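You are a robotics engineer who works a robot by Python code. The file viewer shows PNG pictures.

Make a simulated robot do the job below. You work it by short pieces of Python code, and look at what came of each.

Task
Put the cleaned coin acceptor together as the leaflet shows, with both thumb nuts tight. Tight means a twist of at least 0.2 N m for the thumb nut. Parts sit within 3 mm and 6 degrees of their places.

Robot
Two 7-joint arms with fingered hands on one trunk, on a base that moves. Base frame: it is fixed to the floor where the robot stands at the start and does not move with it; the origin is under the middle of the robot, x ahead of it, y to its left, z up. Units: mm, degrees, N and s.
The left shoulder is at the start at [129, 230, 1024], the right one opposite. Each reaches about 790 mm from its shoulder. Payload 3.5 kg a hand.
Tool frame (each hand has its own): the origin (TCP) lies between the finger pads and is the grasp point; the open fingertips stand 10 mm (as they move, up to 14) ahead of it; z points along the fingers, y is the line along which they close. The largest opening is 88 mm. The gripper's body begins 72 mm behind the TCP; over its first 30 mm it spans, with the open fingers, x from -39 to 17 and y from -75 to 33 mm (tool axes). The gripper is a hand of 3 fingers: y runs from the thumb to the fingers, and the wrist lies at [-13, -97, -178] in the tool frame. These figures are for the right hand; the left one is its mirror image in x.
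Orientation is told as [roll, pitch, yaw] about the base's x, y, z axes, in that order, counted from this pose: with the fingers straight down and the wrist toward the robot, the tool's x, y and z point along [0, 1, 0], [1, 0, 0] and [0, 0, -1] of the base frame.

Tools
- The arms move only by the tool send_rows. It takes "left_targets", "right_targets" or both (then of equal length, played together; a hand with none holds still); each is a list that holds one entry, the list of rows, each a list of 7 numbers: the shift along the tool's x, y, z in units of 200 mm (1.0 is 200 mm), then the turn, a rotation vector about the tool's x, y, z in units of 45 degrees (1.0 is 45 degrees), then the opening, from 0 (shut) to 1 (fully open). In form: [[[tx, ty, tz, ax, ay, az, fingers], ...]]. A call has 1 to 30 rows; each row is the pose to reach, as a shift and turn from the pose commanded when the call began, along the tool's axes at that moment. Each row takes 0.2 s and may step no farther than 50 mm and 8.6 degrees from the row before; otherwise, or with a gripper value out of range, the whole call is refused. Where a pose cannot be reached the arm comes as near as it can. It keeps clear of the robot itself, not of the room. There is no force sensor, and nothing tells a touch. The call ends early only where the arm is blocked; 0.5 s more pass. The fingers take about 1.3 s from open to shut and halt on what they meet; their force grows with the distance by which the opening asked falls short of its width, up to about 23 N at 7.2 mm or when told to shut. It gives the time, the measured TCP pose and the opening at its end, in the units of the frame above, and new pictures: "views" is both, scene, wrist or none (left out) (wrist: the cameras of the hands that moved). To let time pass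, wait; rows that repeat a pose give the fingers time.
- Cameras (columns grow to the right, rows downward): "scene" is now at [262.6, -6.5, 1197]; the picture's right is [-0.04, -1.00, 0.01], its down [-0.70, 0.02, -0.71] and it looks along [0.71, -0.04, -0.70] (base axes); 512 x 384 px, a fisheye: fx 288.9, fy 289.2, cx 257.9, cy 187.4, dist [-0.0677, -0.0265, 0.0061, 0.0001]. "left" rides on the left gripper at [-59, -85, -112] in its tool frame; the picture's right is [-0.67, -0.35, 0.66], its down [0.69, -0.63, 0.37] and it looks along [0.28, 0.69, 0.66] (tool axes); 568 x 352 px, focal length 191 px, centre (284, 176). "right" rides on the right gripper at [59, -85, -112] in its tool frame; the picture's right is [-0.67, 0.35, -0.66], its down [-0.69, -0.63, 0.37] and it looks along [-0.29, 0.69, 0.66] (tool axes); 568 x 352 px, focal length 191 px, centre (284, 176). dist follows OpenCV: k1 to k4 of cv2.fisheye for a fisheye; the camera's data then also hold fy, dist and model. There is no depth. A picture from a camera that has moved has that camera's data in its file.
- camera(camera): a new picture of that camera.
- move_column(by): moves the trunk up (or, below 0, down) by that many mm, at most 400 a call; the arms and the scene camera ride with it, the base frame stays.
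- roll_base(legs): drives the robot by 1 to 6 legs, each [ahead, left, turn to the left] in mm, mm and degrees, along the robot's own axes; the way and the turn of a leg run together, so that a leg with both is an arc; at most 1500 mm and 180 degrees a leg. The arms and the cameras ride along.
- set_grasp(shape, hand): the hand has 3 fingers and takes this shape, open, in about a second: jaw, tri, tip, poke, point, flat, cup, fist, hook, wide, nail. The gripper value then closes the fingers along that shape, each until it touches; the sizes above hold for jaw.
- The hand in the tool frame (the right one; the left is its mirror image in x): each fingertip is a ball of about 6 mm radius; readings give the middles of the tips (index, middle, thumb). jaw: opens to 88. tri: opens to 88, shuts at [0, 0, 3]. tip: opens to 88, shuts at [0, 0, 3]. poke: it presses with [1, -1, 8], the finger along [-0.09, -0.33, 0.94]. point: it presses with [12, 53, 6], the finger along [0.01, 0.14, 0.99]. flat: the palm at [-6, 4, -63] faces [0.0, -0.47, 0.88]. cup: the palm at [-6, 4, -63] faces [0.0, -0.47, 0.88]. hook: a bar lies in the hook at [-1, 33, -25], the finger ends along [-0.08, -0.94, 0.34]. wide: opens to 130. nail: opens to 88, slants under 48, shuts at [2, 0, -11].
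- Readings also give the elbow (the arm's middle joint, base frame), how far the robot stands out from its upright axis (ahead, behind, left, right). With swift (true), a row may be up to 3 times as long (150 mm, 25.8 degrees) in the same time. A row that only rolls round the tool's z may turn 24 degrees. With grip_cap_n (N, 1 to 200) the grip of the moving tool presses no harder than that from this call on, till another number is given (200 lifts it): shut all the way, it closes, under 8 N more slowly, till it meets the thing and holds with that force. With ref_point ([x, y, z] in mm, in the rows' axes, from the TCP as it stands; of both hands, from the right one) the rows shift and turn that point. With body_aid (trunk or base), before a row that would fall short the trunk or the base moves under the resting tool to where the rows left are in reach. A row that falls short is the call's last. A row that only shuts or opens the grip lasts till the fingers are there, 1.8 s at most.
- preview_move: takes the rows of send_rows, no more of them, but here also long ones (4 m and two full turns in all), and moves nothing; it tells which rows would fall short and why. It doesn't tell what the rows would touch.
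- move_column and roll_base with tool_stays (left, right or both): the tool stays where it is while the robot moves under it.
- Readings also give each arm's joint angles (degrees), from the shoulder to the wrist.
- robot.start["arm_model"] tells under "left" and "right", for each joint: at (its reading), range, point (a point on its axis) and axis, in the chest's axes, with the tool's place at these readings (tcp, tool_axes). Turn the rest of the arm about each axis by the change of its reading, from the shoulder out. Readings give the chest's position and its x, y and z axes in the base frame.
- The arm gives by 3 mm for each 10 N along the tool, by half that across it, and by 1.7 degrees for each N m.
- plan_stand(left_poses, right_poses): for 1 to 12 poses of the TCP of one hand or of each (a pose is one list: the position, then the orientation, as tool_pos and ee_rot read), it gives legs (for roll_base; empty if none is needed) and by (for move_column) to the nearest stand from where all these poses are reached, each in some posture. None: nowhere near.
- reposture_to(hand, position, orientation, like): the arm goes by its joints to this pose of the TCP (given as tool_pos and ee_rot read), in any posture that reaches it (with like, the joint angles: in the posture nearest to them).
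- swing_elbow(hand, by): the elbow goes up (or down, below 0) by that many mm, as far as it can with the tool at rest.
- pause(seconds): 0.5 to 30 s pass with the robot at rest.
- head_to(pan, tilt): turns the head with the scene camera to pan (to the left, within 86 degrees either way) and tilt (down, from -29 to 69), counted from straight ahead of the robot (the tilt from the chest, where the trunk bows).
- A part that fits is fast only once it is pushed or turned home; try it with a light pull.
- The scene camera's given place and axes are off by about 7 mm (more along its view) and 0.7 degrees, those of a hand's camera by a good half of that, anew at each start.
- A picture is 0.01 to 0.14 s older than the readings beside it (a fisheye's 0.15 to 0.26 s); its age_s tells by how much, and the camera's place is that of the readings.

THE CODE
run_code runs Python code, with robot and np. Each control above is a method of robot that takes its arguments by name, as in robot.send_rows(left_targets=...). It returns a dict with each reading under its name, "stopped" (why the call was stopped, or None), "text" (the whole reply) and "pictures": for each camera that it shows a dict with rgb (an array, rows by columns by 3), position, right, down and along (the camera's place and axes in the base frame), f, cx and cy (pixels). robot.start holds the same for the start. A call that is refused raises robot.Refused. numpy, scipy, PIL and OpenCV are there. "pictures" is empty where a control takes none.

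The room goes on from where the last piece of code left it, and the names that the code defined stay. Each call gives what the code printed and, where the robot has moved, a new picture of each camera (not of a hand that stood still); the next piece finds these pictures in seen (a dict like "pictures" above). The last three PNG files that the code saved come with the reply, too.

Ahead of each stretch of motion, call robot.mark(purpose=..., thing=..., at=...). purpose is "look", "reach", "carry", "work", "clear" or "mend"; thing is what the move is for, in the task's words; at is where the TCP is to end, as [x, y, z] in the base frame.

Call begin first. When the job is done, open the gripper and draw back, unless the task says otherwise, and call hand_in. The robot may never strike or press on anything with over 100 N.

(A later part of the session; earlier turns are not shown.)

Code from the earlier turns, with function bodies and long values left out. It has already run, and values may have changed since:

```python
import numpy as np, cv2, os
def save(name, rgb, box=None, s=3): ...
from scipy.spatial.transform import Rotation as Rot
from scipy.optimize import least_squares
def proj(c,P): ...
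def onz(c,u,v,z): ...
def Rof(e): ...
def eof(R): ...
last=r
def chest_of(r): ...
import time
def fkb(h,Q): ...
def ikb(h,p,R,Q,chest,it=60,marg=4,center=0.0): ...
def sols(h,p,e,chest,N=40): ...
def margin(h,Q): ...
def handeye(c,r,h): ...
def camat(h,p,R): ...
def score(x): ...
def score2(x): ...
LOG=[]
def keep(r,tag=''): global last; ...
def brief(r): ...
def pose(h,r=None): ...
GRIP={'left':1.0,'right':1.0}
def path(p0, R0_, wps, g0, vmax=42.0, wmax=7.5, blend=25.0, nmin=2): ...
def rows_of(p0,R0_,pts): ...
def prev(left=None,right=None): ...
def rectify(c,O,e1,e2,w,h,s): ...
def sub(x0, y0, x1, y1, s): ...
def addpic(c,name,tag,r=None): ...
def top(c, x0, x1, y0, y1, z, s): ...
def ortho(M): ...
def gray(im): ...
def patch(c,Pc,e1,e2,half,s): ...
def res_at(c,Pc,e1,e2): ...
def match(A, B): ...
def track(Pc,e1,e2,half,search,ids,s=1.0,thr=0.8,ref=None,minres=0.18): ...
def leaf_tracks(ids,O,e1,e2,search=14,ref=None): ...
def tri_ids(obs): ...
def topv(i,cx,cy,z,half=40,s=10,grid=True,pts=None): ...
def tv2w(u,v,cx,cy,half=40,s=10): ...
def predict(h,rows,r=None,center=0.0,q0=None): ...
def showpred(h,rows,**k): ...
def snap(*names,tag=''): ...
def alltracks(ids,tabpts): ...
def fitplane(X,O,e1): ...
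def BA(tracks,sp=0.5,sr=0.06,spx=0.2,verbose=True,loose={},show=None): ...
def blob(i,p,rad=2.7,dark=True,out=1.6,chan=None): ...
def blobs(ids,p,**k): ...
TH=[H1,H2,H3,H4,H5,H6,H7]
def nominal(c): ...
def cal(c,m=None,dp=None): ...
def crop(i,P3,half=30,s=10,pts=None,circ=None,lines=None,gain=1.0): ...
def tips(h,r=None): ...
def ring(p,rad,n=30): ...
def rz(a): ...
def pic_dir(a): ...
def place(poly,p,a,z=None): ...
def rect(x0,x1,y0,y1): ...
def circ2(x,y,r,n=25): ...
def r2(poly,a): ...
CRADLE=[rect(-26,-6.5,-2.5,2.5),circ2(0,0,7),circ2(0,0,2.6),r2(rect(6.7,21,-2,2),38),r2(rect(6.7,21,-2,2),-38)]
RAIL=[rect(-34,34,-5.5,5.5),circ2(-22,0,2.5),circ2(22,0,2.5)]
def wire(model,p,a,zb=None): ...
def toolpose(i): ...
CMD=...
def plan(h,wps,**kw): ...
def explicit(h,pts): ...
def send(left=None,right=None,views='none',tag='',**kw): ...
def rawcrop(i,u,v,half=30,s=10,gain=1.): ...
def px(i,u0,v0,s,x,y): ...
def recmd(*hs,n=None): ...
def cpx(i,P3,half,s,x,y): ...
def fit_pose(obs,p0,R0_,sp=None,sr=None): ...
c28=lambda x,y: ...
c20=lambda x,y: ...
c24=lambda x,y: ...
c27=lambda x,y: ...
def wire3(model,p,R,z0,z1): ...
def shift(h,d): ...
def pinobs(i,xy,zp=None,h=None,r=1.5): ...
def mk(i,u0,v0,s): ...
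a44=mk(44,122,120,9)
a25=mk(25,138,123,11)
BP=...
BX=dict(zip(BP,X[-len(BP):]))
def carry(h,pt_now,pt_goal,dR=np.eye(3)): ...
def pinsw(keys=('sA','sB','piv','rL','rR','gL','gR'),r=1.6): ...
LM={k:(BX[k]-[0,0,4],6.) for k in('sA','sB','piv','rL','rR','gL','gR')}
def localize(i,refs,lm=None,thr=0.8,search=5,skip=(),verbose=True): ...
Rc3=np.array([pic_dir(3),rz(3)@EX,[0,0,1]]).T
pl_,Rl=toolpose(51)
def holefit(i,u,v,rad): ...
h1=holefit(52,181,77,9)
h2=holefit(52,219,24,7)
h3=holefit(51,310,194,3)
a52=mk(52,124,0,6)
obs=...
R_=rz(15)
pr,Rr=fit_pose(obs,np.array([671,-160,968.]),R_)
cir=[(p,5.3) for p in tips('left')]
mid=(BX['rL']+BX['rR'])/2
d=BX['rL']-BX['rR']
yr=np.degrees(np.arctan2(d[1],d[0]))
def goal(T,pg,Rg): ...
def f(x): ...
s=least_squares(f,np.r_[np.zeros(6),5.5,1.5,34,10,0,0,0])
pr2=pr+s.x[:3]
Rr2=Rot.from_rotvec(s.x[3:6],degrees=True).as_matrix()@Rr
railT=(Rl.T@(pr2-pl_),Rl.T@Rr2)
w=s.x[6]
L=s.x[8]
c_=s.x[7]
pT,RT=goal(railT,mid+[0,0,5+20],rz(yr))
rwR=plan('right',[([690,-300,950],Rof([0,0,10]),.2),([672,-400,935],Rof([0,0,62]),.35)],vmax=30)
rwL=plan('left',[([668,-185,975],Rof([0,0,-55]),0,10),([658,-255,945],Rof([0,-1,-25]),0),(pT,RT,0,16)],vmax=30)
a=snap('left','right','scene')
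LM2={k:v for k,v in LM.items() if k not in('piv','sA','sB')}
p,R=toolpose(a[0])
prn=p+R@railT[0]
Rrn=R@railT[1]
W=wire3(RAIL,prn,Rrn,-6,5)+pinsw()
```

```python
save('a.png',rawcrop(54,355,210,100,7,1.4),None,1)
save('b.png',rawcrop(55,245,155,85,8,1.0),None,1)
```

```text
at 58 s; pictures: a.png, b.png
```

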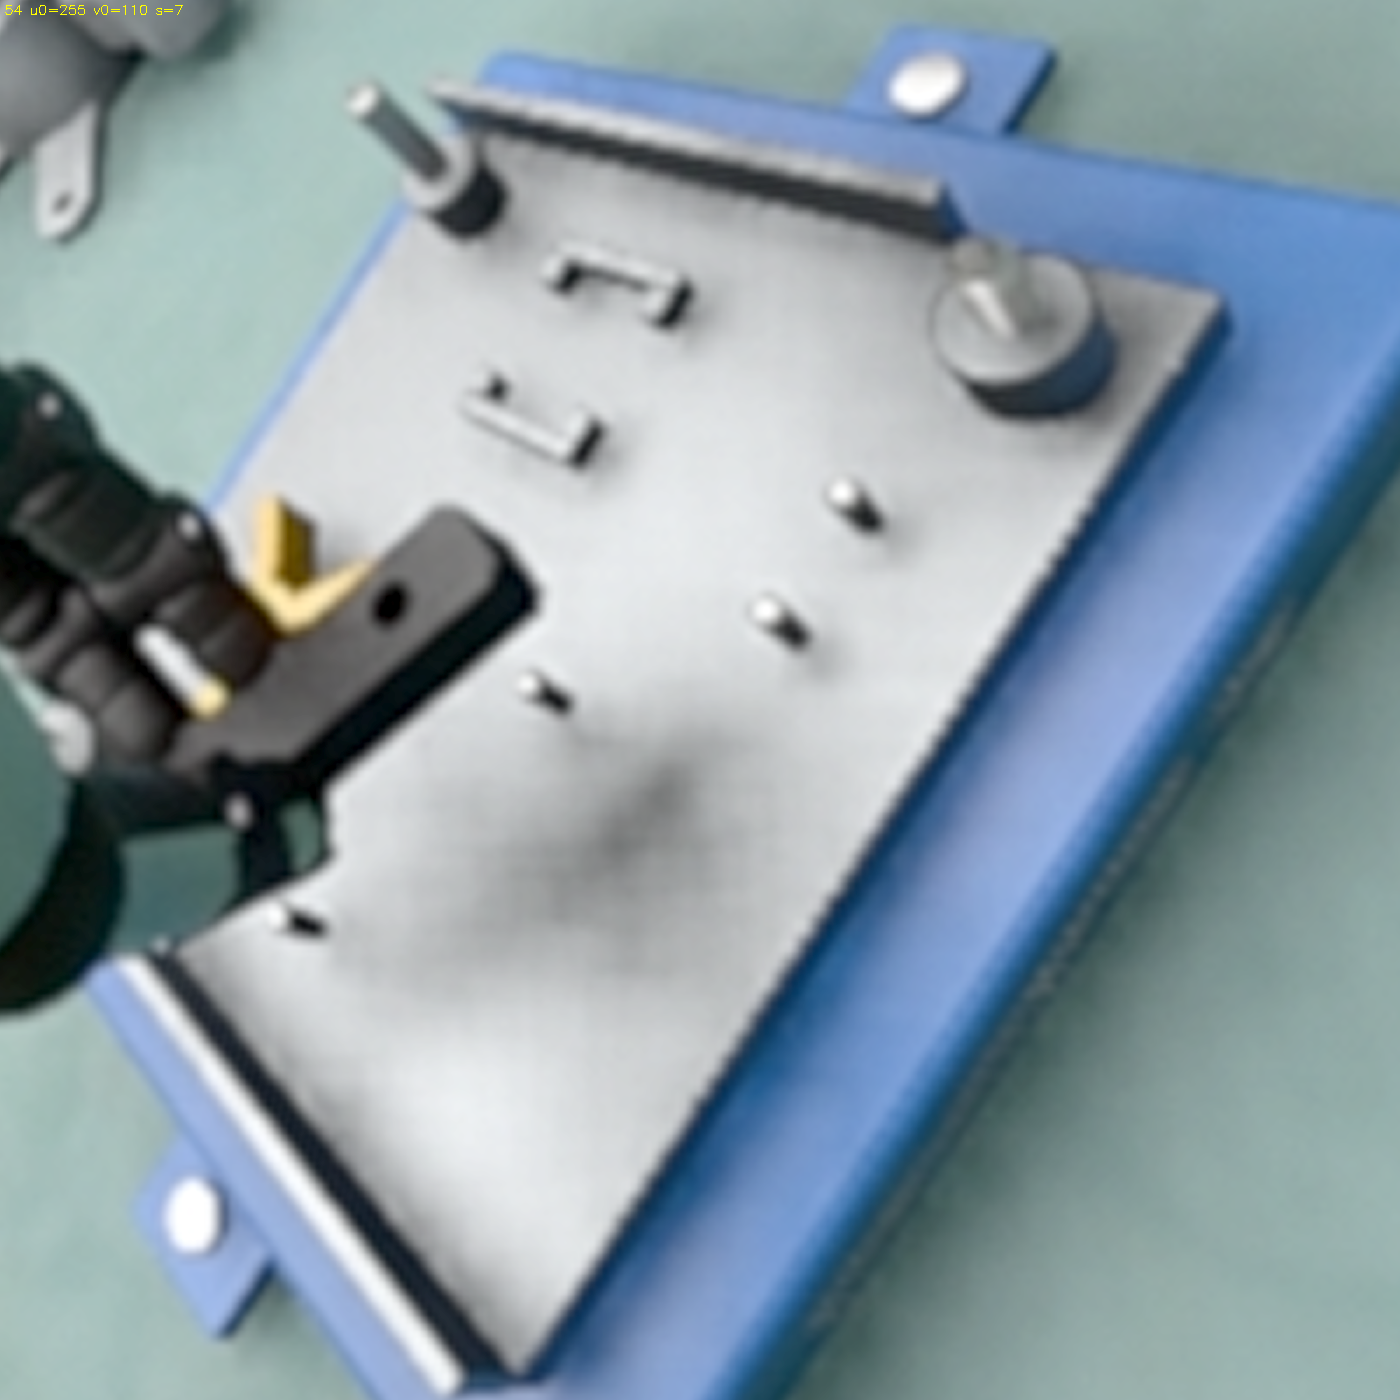

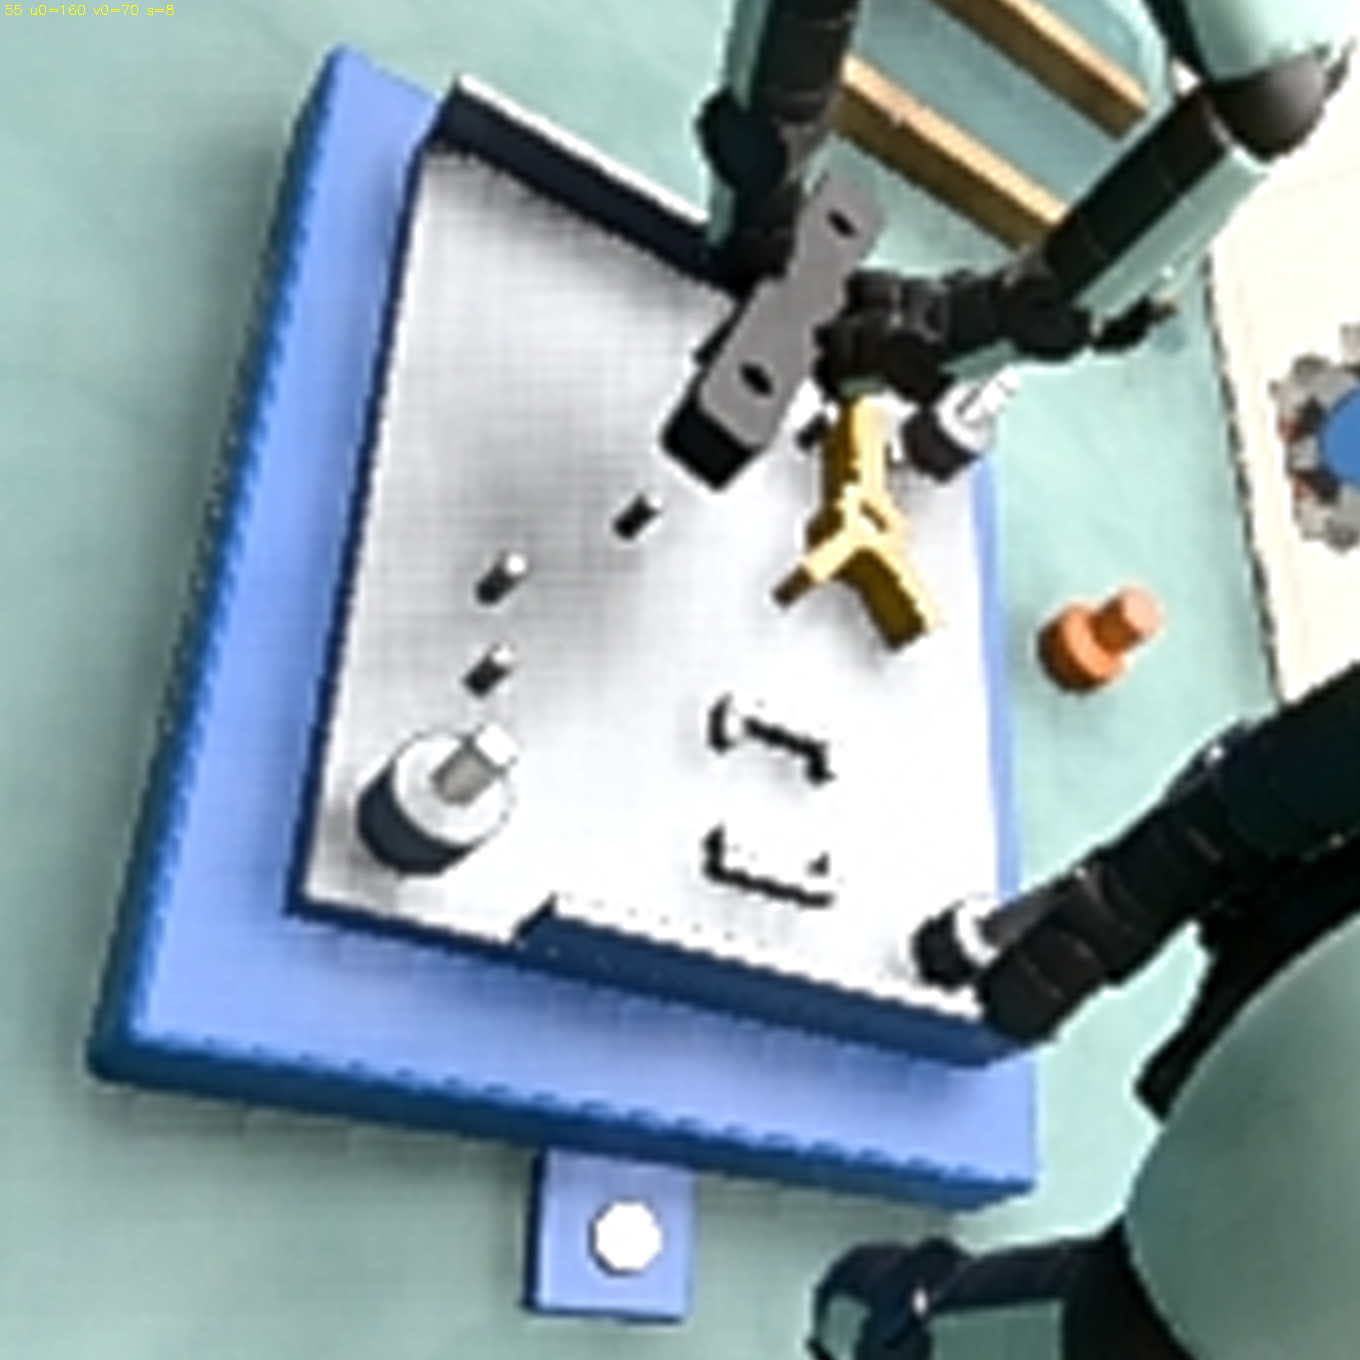

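```python
a54=mk(54,255,110,7); a55=mk(55,160,70,8)
BP['rL']+=[a54(279,917)]; BP['rR']+=[a54(529,686),a55(651,503)]; BP['gL']+=[a54(766,610),a55(515,564)]; BP['gR']+=[a54(843,494),a55(503,656)]
BP['long']+=[a54(364,101)]; BP['stR']=[a44(1094,555),a25(1188,622),a54(977,263),a55(494,745)]; BP['pFR']=[a44(1178,688),a25(1297,790),a54(1222,296),a55(304,893)]
BP['tabR']=[a54(927,85),a55(627,1237),a44(1164,490),a25(1268,553)]
BP['bossR']=[a54(1014,322),a55(452,790)]
for k in('bBL','pBL','bFL','bFR'): BP.pop(k)
ids=[0,1,2,6,7,8,9,10,11,12,13,14,15,16,20,24,25,28,42,43,44,51,52,53,54,55,56]
t0=time.time()
TA,TB=alltracks(ids,[((658.8,-200.85,857.),7)]); print([[o[0] for o in t] for t in TB])
lo={i:2 for i in range(len(LOG)) if LOG[i]['name']=='scene'}
X=BA(TA+TB+TH+list(BP.values()),loose=lo,sp=0.9,show=42)
BX.update(zip(BP,X[-len(BP):]))
for k in BP: print(k,BX[k],np.round([np.linalg.norm(e) for e in tri_ids(BP[k])[1]],1))
print(X[len(TA)],time.time()-t0)
for i in(54,55): p,R=toolpose(i); print(p,eof(R),p-CMD[LOG[i]['name']][0])
hA=[holefit(54,310.7,196.2,3),holefit(55,254.6,117.3,2.5)]; hB=holefit(55,265,97.6,2.)
print(hA,hB,tri_ids(hA))
```

```text
[[52, 43, 54, 51, 42, 56, 44, 53, 25, 24, 2, 7, 0, 1]]
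scene [ 3.15 -3.99 10.92 -0.14 -0.18 -0.35 -0.44] +- [0.82 1.35 1.22 0.08 0.08 0.06 0.33]
left [ 2.5  -1.31  5.1  -0.21  0.11 -0.09 -0.39] +- [1.13 0.82 1.18 0.08 0.08 0.06 0.46]
right [ -2.16  -1.53 -10.11   0.01  -0.32   0.29  -0.  ] +- [1.16 0.73 1.13 0.07 0.07 0.05 0.42]
42 left 8 med 0.10 max 0.98 [ 0.09  0.02 -0.02  0.02  0.01  0.03]
43 right 13 med 0.12 max 0.32 [-1.34 -0.49 -0.24  0.04 -0.03 -0.  ]
44 scene 11 med 0.15 max 0.61 [ 0.03 -0.29 -0.28 -0.01  0.01  0.01]
51 left 2 med 0.02 max 0.03 [-0.14 -0.06  0.03 -0.   -0.   -0.  ]
52 right 1 med 0.02 max 0.02 [-0.09  0.49 -0.14 -0.01 -0.   -0.  ]
53 scene 5 med 0.06 max 0.44 [ 0.09  0.04 -0.69  0.01  0.01  0.02]
54 left 15 med 0.12 max 0.22 [-0.14 -0.64 -0.11 -0.01 -0.01 -0.03]
55 right 22 med 0.07 max 0.59 [ 0.11 -0.1   0.24 -0.02  0.01  0.02]
56 scene 2 med 0.01 max 0.02 [-0.23 -0.01  0.04  0.   -0.01 -0.02]
sA [ 694.66 -257.86  885.74] [0.1 0.1 0. ]
sB [ 680.01 -258.16  886.25] [0.  0.2 0.3]
piv [ 688.5  -278.04  886.02] [0.1 0.1]
rL [ 659.05 -252.41  886.33] [0.1 0.1 0.1 0. ]
rR [ 649.33 -295.25  886.25] [0.1 0.1 0.3 0.1]
gL [ 630.66 -317.16  886.48] [0.4 0.1 0.2 0. ]
gR [ 631.52 -332.08  886.31] [0.  0.1 0.1 0.2]
long [ 712.24 -348.12  908.76] [0.  0.1 0.5 0.3 0.3]
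stL [ 708.96 -242.85  900.34] [0.4 0.7 0.4 0.4 0.2]
stR [ 626.82 -355.05  900.77] [0.3 0.5 0.5 0.1]
pFR [ 616.24 -368.64  877.31] [0.3 0.2 0.2 0.1]
tabR [ 673.76 -395.76  856.16] [0.3 0.  0.1 0.2]
bossR [ 626.81 -355.32  888.09] [0.5 0.3]
[ 658.28 -200.52  857.19] 4.9596123695373535
[ 655.55 -273.33  919.19] [ -1.13  -2.48 -16.15] [ 0.37  0.84 -0.17]
[ 671.4  -400.15  934.21] [-0.08 -0.37 62.14] [-0.6  -0.15 -0.79]
[(54, np.float64(310.70901512026734), np.float64(196.44550536358727)), (55, np.float64(254.49411670922296), np.float64(117.37471941521503))] (55, np.float64(265.07145721910416), np.float64(97.99270190579857)) (array([ 647.91, -295.06,  916.96]), [array([-0., -0.]), array([-0.,  0.])])
at 58 s; pictures: none, as the robot has not moved
```

```python
from scipy.optimize import brentq
def second(A,o,L,z0,dz=12):
    c=cal(o[0]); z=brentq(lambda z:np.linalg.norm(onz(c,o[1],o[2],z)-A)-L,z0-dz,z0+dz); return onz(c,o[1],o[2],z)
A_=tri_ids(hA)[0]; B_=second(A_,hB,44.0,917); print(A_,B_,np.degrees(np.arctan2(*(B_-A_)[[1,0]])))
p,R=toolpose(54); CMD['left']=(p,CMD['left'][1]); Rrn=R@railT[1]; print('prior',p+R@railT[0]+Rrn@[-22,0,5],p+R@railT[0]+Rrn@[22,0,5],Rot.from_matrix(Rrn).as_euler('xyz',degrees=True))
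e1=(B_-A_)/44; e3=Rrn[:,2]-e1*(e1@Rrn[:,2]); e3/=np.linalg.norm(e3); Rrn=np.array([e1,np.cross(e3,e1),e3]).T; prn=(A_+B_)/2-5*e3
W=wire3(RAIL,prn,Rrn,-5.5,5)+pinsw()
save('a.png',np.hstack([crop(54,prn-[0,0,10],60,6,gain=1.5,lines=W),crop(55,prn-[0,0,10],36,10,gain=1.3,lines=W)]),None,1)
mid=(BX['rL']+BX['rR'])/2; d=BX['rL']-BX['rR']; yr=np.degrees(np.arctan2(d[1],d[0])); print(mid,yr,np.linalg.norm(d))
```

```text
[ 647.91 -295.06  916.96] [ 660.66 -252.95  916.33] 73.14934929240381
prior [ 649.88 -294.51  916.05] [ 659.93 -251.67  916.34] [-0.11 -0.37 76.79]
[ 654.19 -273.83  886.29] 77.21049804228629 43.925655810927715
at 58 s; pictures: a.png
```

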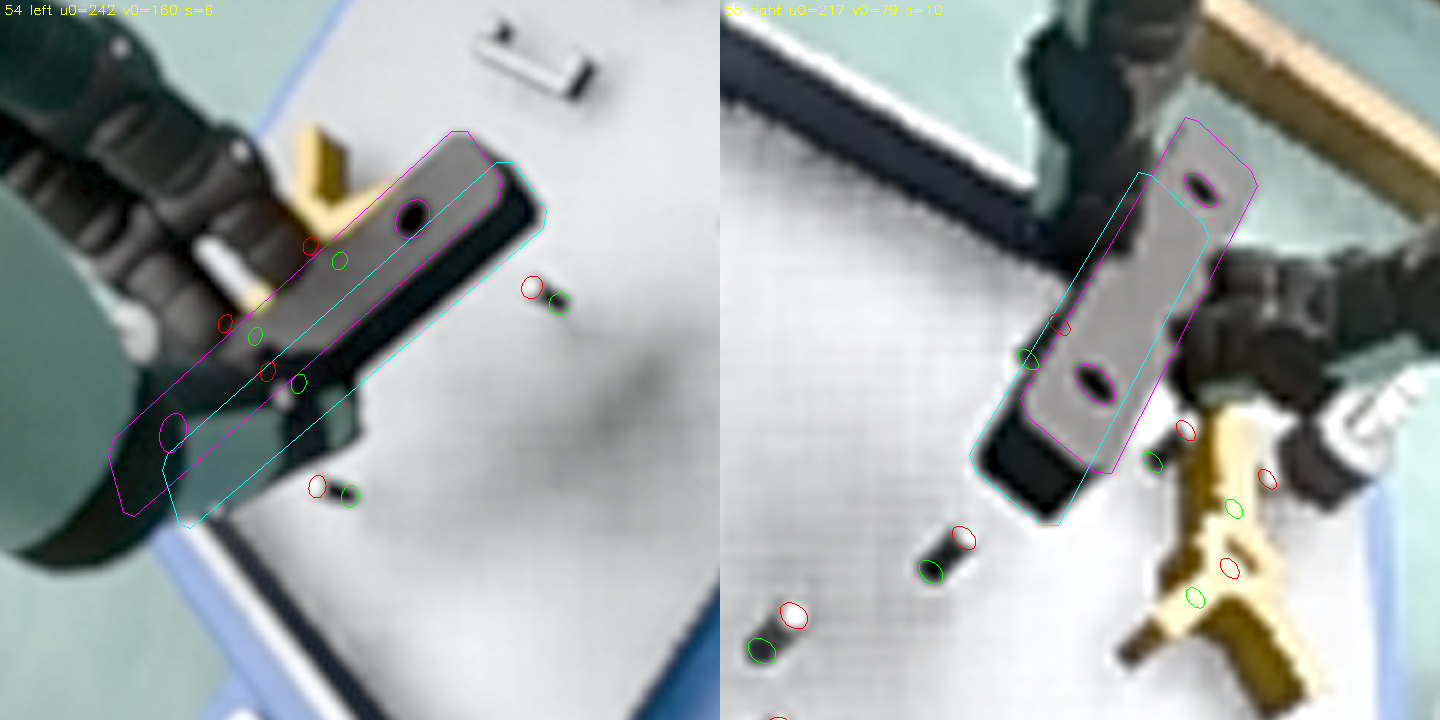

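```python
railT=(R.T@(prn-p),R.T@Rrn)
pT,RT=goal(railT,mid+[0,0,5+2.0],rz(yr)); print(pT,eof(RT))
r=send(left=plan('left',[(pT+[0,0,7],RT,0),(pT,RT,0,6)],vmax=10,blend=6)); time.sleep(0.2); a=snap('left','right','scene')
for k in('gL','gR','rL','rR','sA','sB','piv'): LM[k]=(BX[k]-[0,0,4],6.)
LM['tabR']=(BX['tabR'],7.); LM['tabL']=(np.array([658.3,-200.5,857.2]),7.)
LM2={k:v for k,v in LM.items() if k not in('piv','sA','sB','rL','rR')}
localize(a[0],[54],LM2); localize(a[1],[55],LM2)
def holeat(i,P_,rad): return holefit(i,*proj(cal(i),P_)[0],rad)
def railcheck(iL,iR):
    p,R=toolpose(iL); prn=p+R@railT[0]; Rrn=R@railT[1]
    hA=[holeat(iL,prn+Rrn@[-22,0,5],3),holeat(iR,prn+Rrn@[-22,0,5],2.5)]; hB=holeat(iR,prn+Rrn@[22,0,5],2.)
    A_,e=tri_ids(hA); B_=second(A_,hB,44.,A_[2]); print('A-pin',A_-BX['rR'],'B-pin',B_-BX['rL'],e)
    e1=(B_-A_)/44; e3=Rrn[:,2]-e1*(e1@Rrn[:,2]); e3/=np.linalg.norm(e3); Rrn=np.array([e1,np.cross(e3,e1),e3]).T; prn=(A_+B_)/2-5*e3
    W=wire3(RAIL,prn,Rrn,-5,5)+pinsw()
    save('a.png',np.hstack([crop(iL,prn,45,8,gain=1.8,lines=W),crop(iR,prn,36,10,gain=1.3,lines=W)]),None,1)
    return prn,Rrn
prn,Rrn=railcheck(a[0],a[1])
```

```text
[ 655.4  -273.1   900.84] [ -0.3   -2.4  -12.12]
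t 58.8 stopped None chest [216.2, -165.5, 996.8]
  left cmd [ 655.4 -273.1  900.8] [ -0.3  -2.4 -12.1] read-cmd [-1.1  1.  -1.2] [ 0.2  -0.05 -0.17] gap 8.0 elb [529.4, 38.4, 1165.9] 
    q [141.1, 30.0, -96.5, 101.4, 99.9, -79.0, 117.9] tips [[-5.6, 8.7, 2.3], [10.5, 9.6, 2.9], [-0.3, -10.9, 2.5]]
snap {'left': 57, 'right': 58, 'scene': 59}
57 left dp [-1.1  -1.13 -0.94  0.   -0.01 -0.02] {'gL': 0.3, 'gR': 0.0, 'tabL': 0.3, 'tabR': 0.1, 'bFR': 0.1, 'pFR': 0.1, 'long': 0.0, 'stR': 0.1, 'brL': 0.1, 'brR': 0.1, 'pFL': 1.5}
   tool [ 654.66 -272.61  901.54] [ -0.1   -2.51 -12.3 ] tool-cmd [-0.74  0.49  0.7 ]
58 right dp [ 0.12 -0.22  0.22 -0.01 -0.01  0.01] {'gL': 0.1, 'gR': 0.0, 'tabR': 0.1, 'bFR': 0.0, 'pFR': 0.0, 'stR': 0.1, 'brL': 0.0, 'brR': 0.0, 'knob': 0.1}
   tool [ 671.34 -400.05  934.36] [-0.08 -0.36 62.16] tool-cmd [-0.66 -0.05 -0.64]
A-pin [-0.25 -0.27 12.63] B-pin [-1.67  0.1  13.23] [array([0., 0.]), array([ 0., -0.])]
at 59 s; pictures: scene, left, a.png
```

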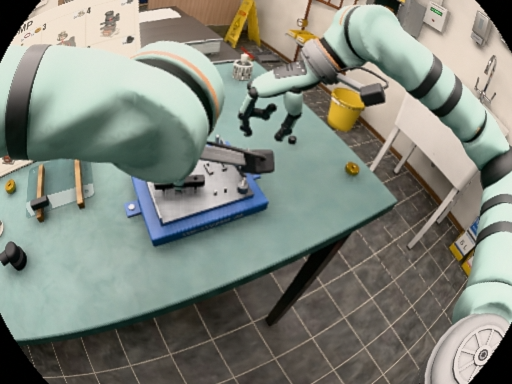

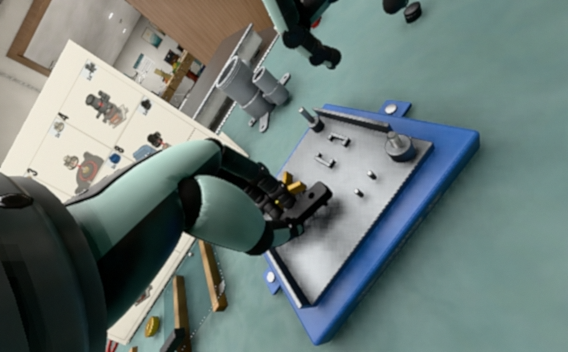

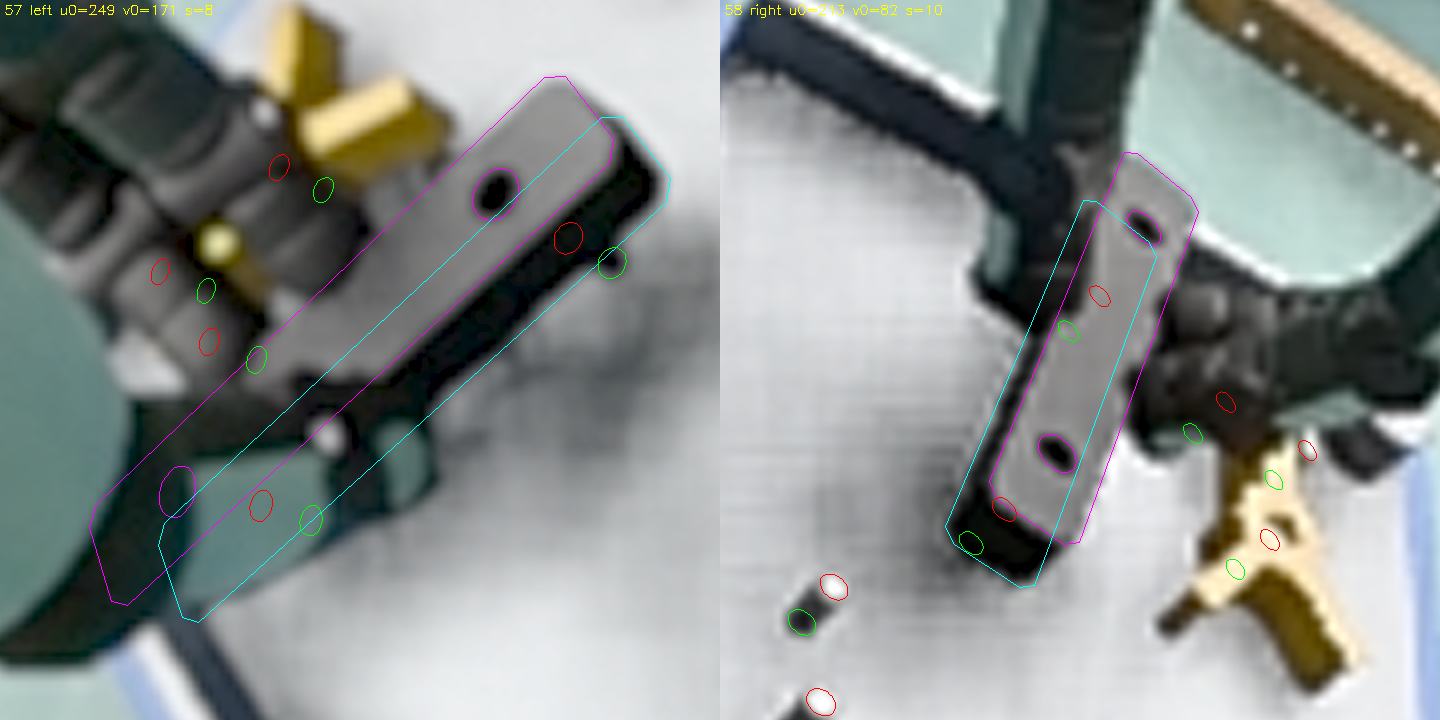

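```python
cur=prn.copy(); pT,RT=carry('left',cur,[mid[0]-0.1,mid[1],cur[2]],rz(-1.5))
r=send(left=explicit('left',[(pT,RT,0),(pT-[0,0,2],RT,0),(pT-[0,0,5],RT,0),(pT-[0,0,8],RT,0)])); time.sleep(0.2); a=snap('left','right')
localize(a[0],[57],LM2); localize(a[1],[55],LM2)
prn,Rrn=railcheck(a[0],a[1])
```

```text
t 60.1 stopped None chest [216.2, -165.5, 996.8]
  left cmd [ 656.3 -273.1  892.8] [ -0.3  -2.4 -13.6] read-cmd [-0.5 -0.6  0.7] [ 0.27 -0.17 -0.07] gap 8.0 elb [536.3, 36.8, 1161.6] 
    q [139.8, 29.9, -96.6, 101.5, 98.1, -78.1, 116.9] tips [[-5.6, 8.7, 2.3], [10.5, 9.6, 2.9], [-0.3, -10.9, 2.5]]
snap {'left': 60, 'right': 61}
60 left dp [-0.05  0.3   0.14 -0.05  0.01 -0.07] {'gL': 0.1, 'gR': 0.1, 'tabL': 0.0, 'tabR': 0.2, 'bFR': 0.2, 'pFR': 0.0, 'long': 0.1, 'stR': 0.1, 'brL': 0.2, 'brR': 0.1, 'pFL': 0.4}
   tool [ 655.72 -273.4   893.14] [ -0.03  -2.44 -13.64] tool-cmd [-0.54 -0.25  0.3 ]
61 right dp [ 0.06 -0.11  0.33 -0.02  0.    0.01] {'gL': 0.1, 'gR': 0.1, 'tabR': 0.1, 'bFR': 0.1, 'pFR': 0.1, 'stR': 0.1, 'brL': 0.0, 'brR': 0.0, 'knob': 0.1}
   tool [ 671.41 -400.01  934.22] [-0.09 -0.36 62.15] tool-cmd [-0.59 -0.01 -0.78]
A-pin [ 0.17 -0.9   4.33] B-pin [-0.2  -0.74  4.9 ] [array([0., 0.]), array([ 0., -0.])]
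at 60 s; pictures: scene, left, a.png
```

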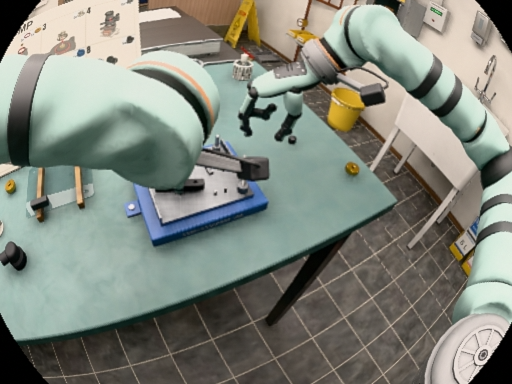

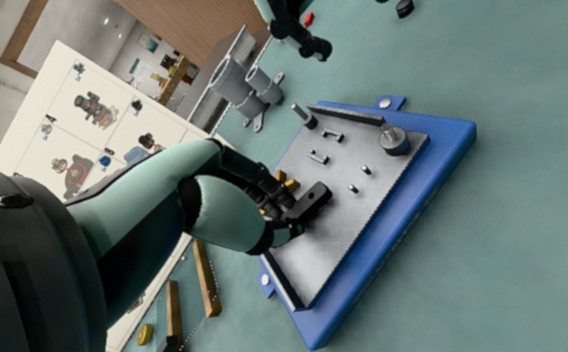

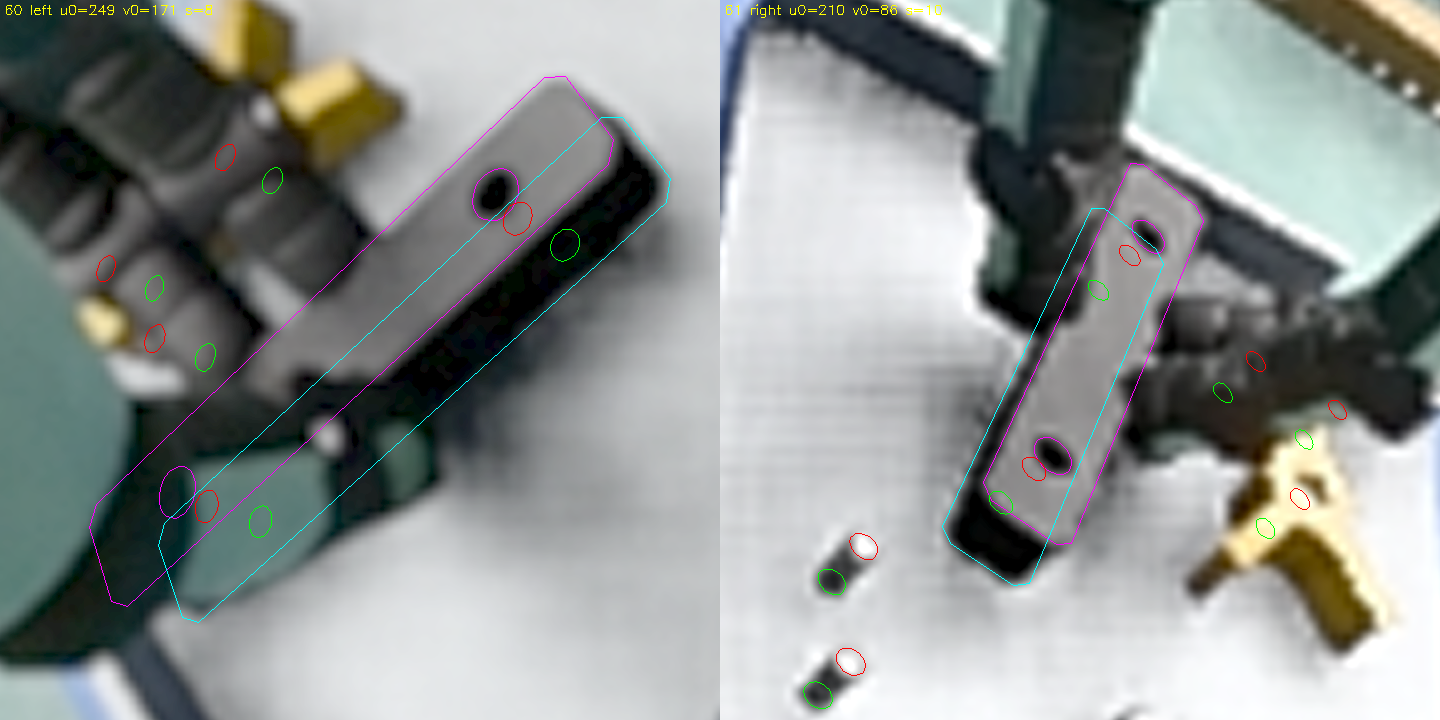

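```python
p0,RT=CMD['left']; pT=p0+[0,0.6,-4.0]
r=send(left=explicit('left',[(p0+[0,0.4,-2],RT,0),(pT,RT,0),(pT,RT,0.2)]))
robot.mark(purpose="clear",thing="dark rail",at=(pT+[0,0,35]).tolist())
r=send(left=explicit('left',[(pT+[0,0,z],RT,0.2) for z in (6,18,36)])); time.sleep(0.2); a=snap('left','right','scene')
localize(a[0],[54],LM2); localize(a[1],[55],LM2); localize(a[2],[56],LM2)
prn=mid+[0,0,-3.6]; W=wire3(RAIL,prn,rz(yr),-5,5)+wire3(CRADLE,BX['piv']+[0,0,-3.4],Rc3,-5,5)
save('a.png',np.hstack([crop(a[0],prn,45,8,gain=1.8,lines=W),crop(a[1],prn,36,10,gain=1.3,lines=W)]),None,1)
save('b.png',np.vstack([np.hstack([topv(i,935,-548,858,30,8) for i in(a[1],a[2],0)]),np.hstack([topv(i,728,-515,858,30,8) for i in(a[1],a[2],43)]),np.hstack([topv(i,627,-592,858,30,8) for i in(25,a[2],42)])]),None,1)
```

```text
t 61.5 stopped None chest [216.1, -165.5, 996.9]
  left cmd [ 656.3 -272.5  888.8] [ -0.3  -2.4 -13.6] read-cmd [-0.4  0.6 -0.2] [ 0.27 -0.17 -0.07] gap 17.1 elb [532.2, 40.0, 1158.4] 
    q [139.5, 29.9, -96.8, 101.9, 97.5, -77.9, 117.3] tips [[-5.1, 12.6, 2.7], [10.3, 14.0, 2.9], [-0.1, -15.1, 1.7]]
t 62.5 stopped None chest [216.0, -165.4, 996.9]
  left cmd [ 656.3 -272.5  924.8] [ -0.3  -2.4 -13.6] read-cmd [-1.2  0.2  1.3] [ 0.27 -0.17 -0.07] gap 17.5 elb [527.1, 41.4, 1174.2] 
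    q [142.4, 31.5, -94.6, 100.2, 103.1, -79.8, 113.6] tips [[-4.8, 13.4, 2.6], [10.3, 14.0, 2.9], [-0.1, -15.1, 1.7]]
snap {'left': 62, 'right': 63, 'scene': 64}
62 left dp [ 0.12 -0.22  0.09 -0.03  0.   -0.03] {'gL': 0.0, 'gR': 0.1, 'tabL': 0.1, 'tabR': 0.1, 'bFR': 0.2, 'pFR': 0.1, 'long': 0.1, 'stR': 0.2, 'brL': 0.1, 'brR': 0.2, 'pFL': 0.1}
   tool [ 655.23 -272.58  926.06] [  0.    -2.5  -13.68] tool-cmd [-1.02 -0.03  1.22]
63 right dp [ 0.2  -0.18  0.18 -0.01  0.    0.01] {'gL': 0.1, 'gR': 0.1, 'tabR': 0.0, 'bFR': 0.1, 'pFR': 0.0, 'stL': 0.4, 'stR': 0.1, 'brL': 0.1, 'brR': 0.0, 'knob': 0.1}
   tool [ 671.2  -400.1   934.44] [-0.09 -0.37 62.15] tool-cmd [-0.8  -0.1  -0.56]
64 scene dp [-0.24 -0.05  0.23  0.   -0.01 -0.01] {'gL': 0.0, 'gR': 0.0, 'tabL': 0.0, 'tabR': 0.0, 'bFL': 0.0, 'bFR': 0.1, 'pFR': 0.1, 'stR': 0.1, 'brR': 0.1, 'bBL': 0.1, 'pFL': 0.1}
at 63 s; pictures: scene, left, a.png, b.png
```

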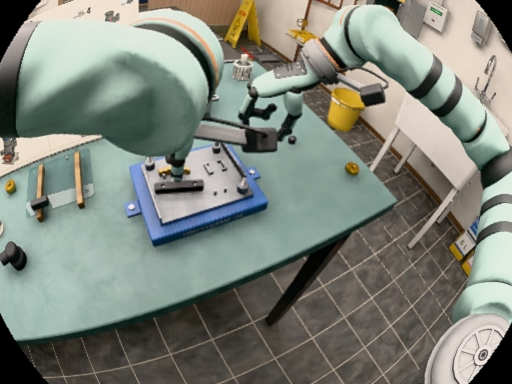

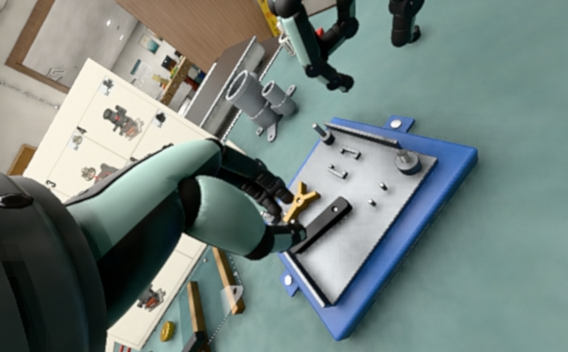

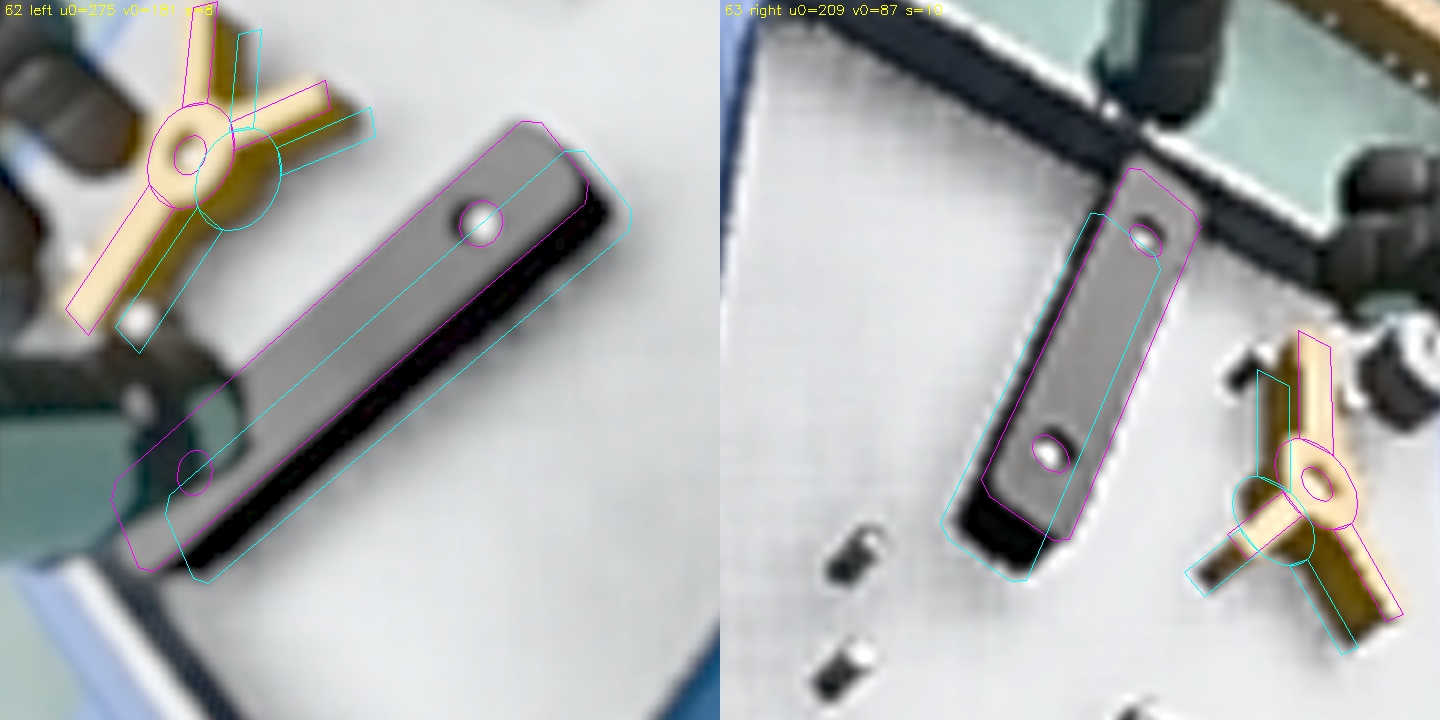

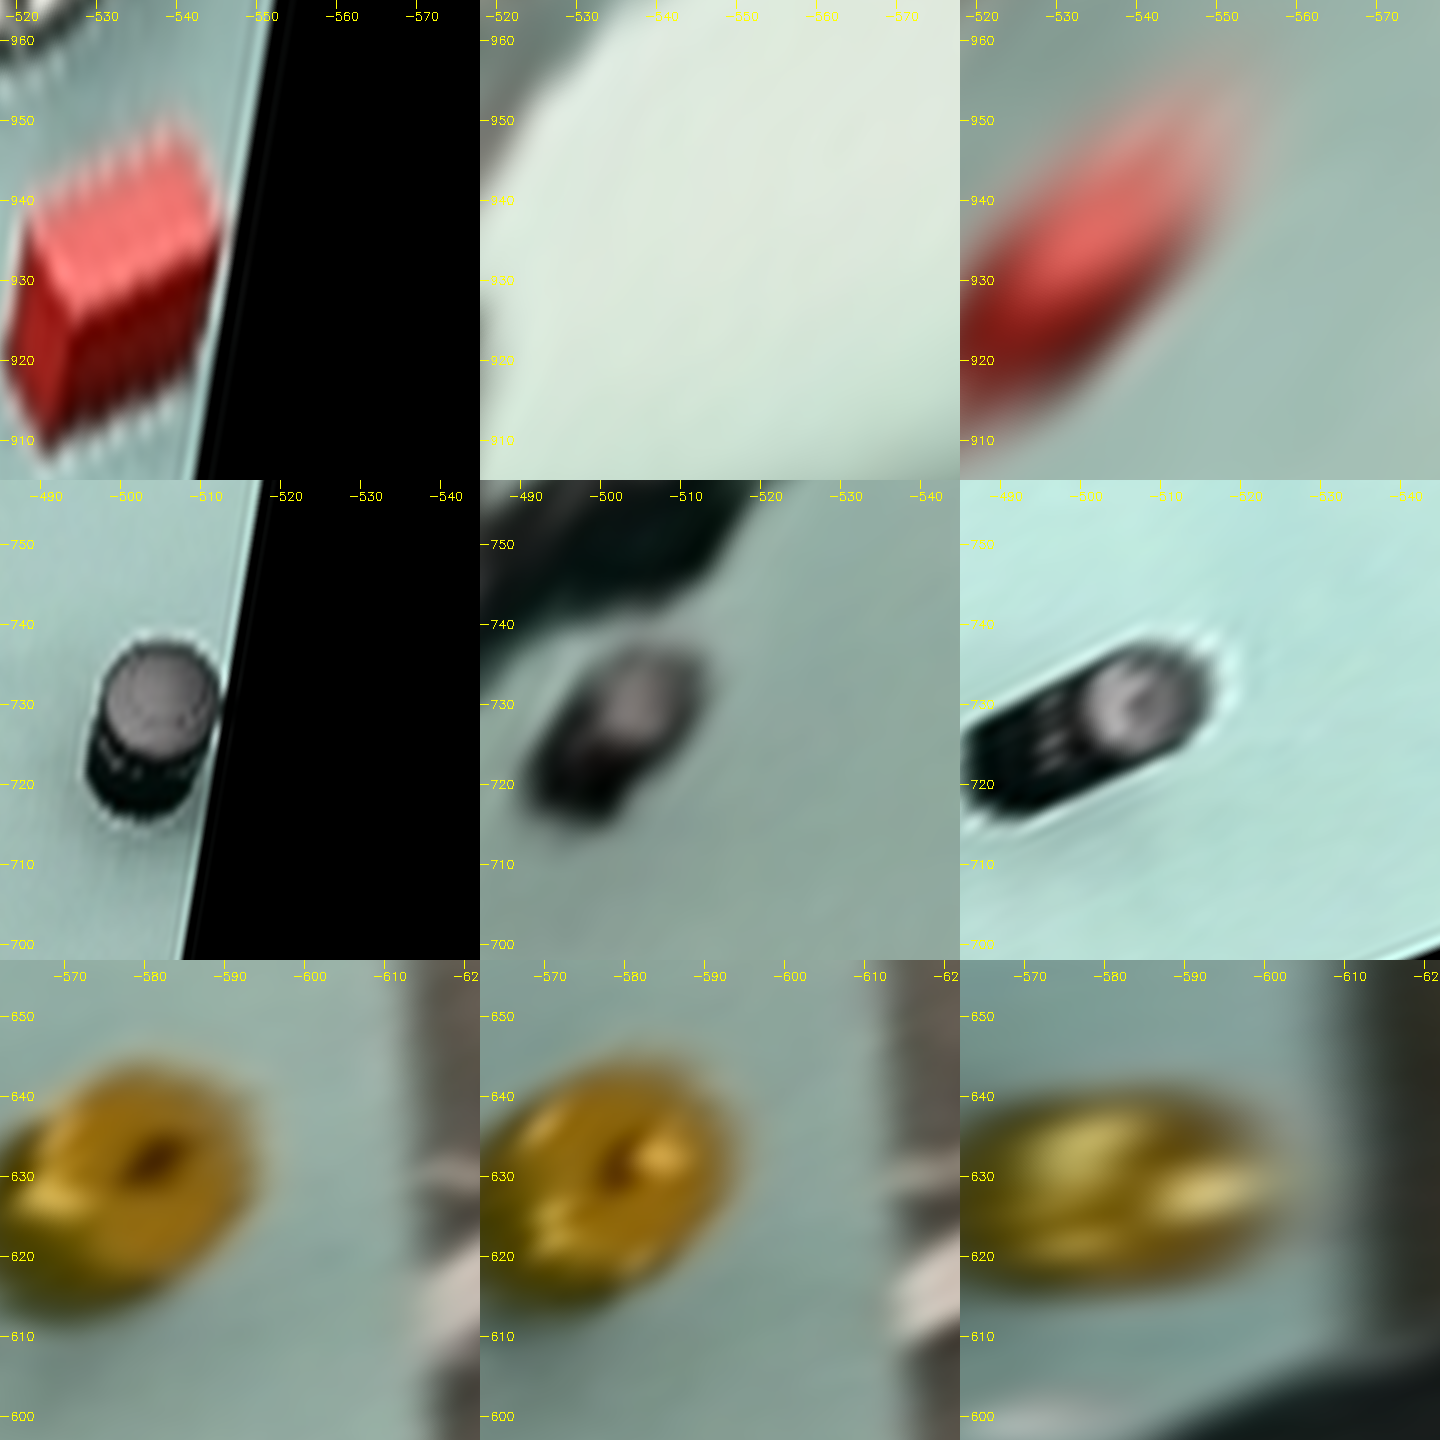

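```python
GREEN=[np.array([[-16,-7],[16,-7],[16,3],[9,17],[-16,3],[-16,-7.]]),circ2(-7.5,0,2.5),circ2(7.5,0,2.5)]
gA,gB=X[len(TA)+len(TB)+6],X[len(TA)+len(TB)+5]; print(gA,gB)
gm=(gA+gB)/2; d=gB-gA; ga=np.degrees(np.arctan2(d[0],-d[1])); print(gm,ga)
gp=place([[2.4,2.5]],gm,ga)[0]; print(gp)
p,R=toolpose(62); CMD['left']=(p,CMD['left'][1])
ch=chest_of(last)
RG=Rof([0,-3,ga+14.6])
wp=[([650,-200,965],Rof([0,0,-10]),.7),([640,100,990],Rof([0,0,15]),.6),([570,380,985],Rof([0,0,65]),.5),([gp[0],gp[1],945],RG,.45),([gp[0],gp[1],905],RG,.42,22)]
rwL=plan('left',wp); t=prev(rwL)
o=predict('left',rwL)
for x in o[::2]+[o[-1]]: print(x[0].round(),round(x[1],1),x[2].round())
for p_,y_ in(([gp[0],gp[1],861],91),([633.5,-327,888],18)):
    Q,PP=sols('left',p_,[0,-3,y_],ch); k=np.argsort(-margin('left',Q))[:2]; print(y_,margin('left',Q)[k],Q[k].round(),PP[k,3].round())
```

```text
[518.01 480.56 861.32] [532.46 476.85 861.4 ]
[525.23 478.71 861.36] 75.59546980729863
[528.18 480.53 861.36]
23 rows: every row is in reach
left fingertips at the last pose, as now bent (base frame): [[534.0, 495.0, 903.0], [519.0, 495.0, 903.0], [529.0, 466.0, 902.0]]
[143.  35. -95. 103. 105. -81. 113.] 0.0 [ 523.   59. 1181.]
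[146.  48. -95. 111. 112. -84. 112.] 0.0 [ 502.  124. 1200.]
[148.  61. -98. 120. 113. -87. 114.] 0.0 [ 474.  190. 1201.]
[ 149.   75. -101.  126.  115.  -91.  112.] 0.0 [ 436.  251. 1187.]
[ 151.   89. -103.  128.  116.  -96.  108.] 0.0 [ 392.  300. 1162.]
[ 153.  101. -106.  128.  117. -104.  109.] 0.0 [ 348.  334. 1132.]
[ 154.  111. -108.  127.  119. -116.  115.] 0.0 [ 309.  354. 1099.]
[ 153.  119. -107.  122.  119. -126.  120.] 0.0 [ 279.  363. 1070.]
[ 152.  124. -107.  115.  116. -132.  122.] 0.0 [ 259.  366. 1053.]
[ 149.  127. -109.  110.  110. -134.  127.] 0.0 [ 244.  366. 1042.]
[ 147.  129. -112.  105.  103. -131.  131.] 0.0 [ 236.  366. 1037.]
[ 146.  130. -117.  106.   98. -124.  130.] 0.0 [ 230.  365. 1030.]
[ 146.  130. -117.  106.   98. -124.  130.] 0.0 [ 230.  365. 1030.]
91 [37.53 37.36] [[ -28.   90.   51.  103.   96. -120.  134.]
 [ -26.   89.   49.  103.   96. -121.  135.]] [[ 231.  377. 1015.]
 [ 231.  378. 1010.]]
18 [24.02 23.39] [[ 146.    8.  -99.   79.  122. -100.  147.]
 [ 144.    8.  -97.   79.  121. -103.  149.]] [[ 500.  -76. 1151.]
 [ 505.  -74. 1145.]]
at 63 s; pictures: scene
```

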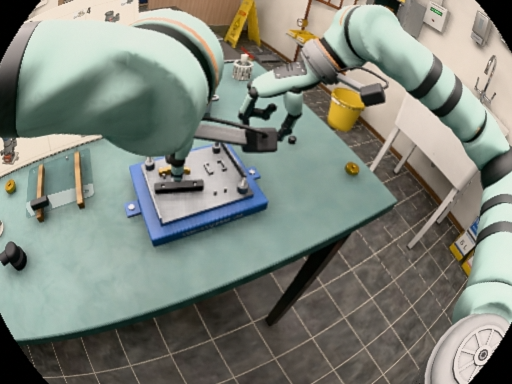

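```python
robot.mark(purpose="reach",thing="green wedge",at=[528.2,480.5,861])
r=keep(robot.set_grasp(shape='tip',hand='left')); GRIP['left']=1.0
p,R=toolpose(63); CMD['right']=(p,CMD['right'][1])
rwL=plan('left',wp); rwR=plan('right',[([715,-470,935],Rof([0,0,66]),.35)],vmax=12)
r=send(rwL,rwR); time.sleep(0.2); a=snap('left')
g1=blob(a[0],gA,rad=2.5); g2=blob(a[0],gB,rad=2.5); print(g1,g2)
W=wire(GREEN,gm,ga,851.4)
save('a.png',np.hstack([crop(a[0],gm,36,10,gain=1.3,lines=W),topv(a[0],525,479,861,45,8)]),None,1)
```

```text
t 69.2 stopped None chest [212.2, -164.0, 1003.3]
  left cmd [528.2 480.5 905. ] [ 0.  -3.  90.2] read-cmd [-0.2 -0.3  0.4] [ 0.   0.  -0.1] gap 37.5 elb [228.5, 363.9, 1043.1] 
    q [141.0, 129.0, -116.2, 106.4, 97.2, -120.3, 130.2] tips [[-0.8, 25.0, 3.3], [8.6, -2.5, -38.7], [0.3, -25.1, 2.6]]
  right cmd [ 715. -470.  935.] [ 0.  0. 66.] read-cmd [0.5 1.3 0.4] [ 0.1  -0.26  0.1 ] gap 31.9 elb [423.7, -659.2, 1039.1] 
    q [82.5, 86.0, -43.4, 89.4, 146.0, -90.7, -13.0] tips [[-0.1, 20.6, 3.2], [-7.9, -3.0, -39.6], [0.2, -21.8, 1.6]]
snap {'left': 65}
((65, np.float64(308.63614253379217), np.float64(237.52093239069615)), array([514.43, 478.85, 861.32]), np.float32(2.9753935)) ((65, np.float64(323.64580820431223), np.float64(228.67122361952755)), array([531.56, 476.12, 861.4 ]), np.float32(2.3412654))
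at 69 s; pictures: scene, right, left, a.png
```

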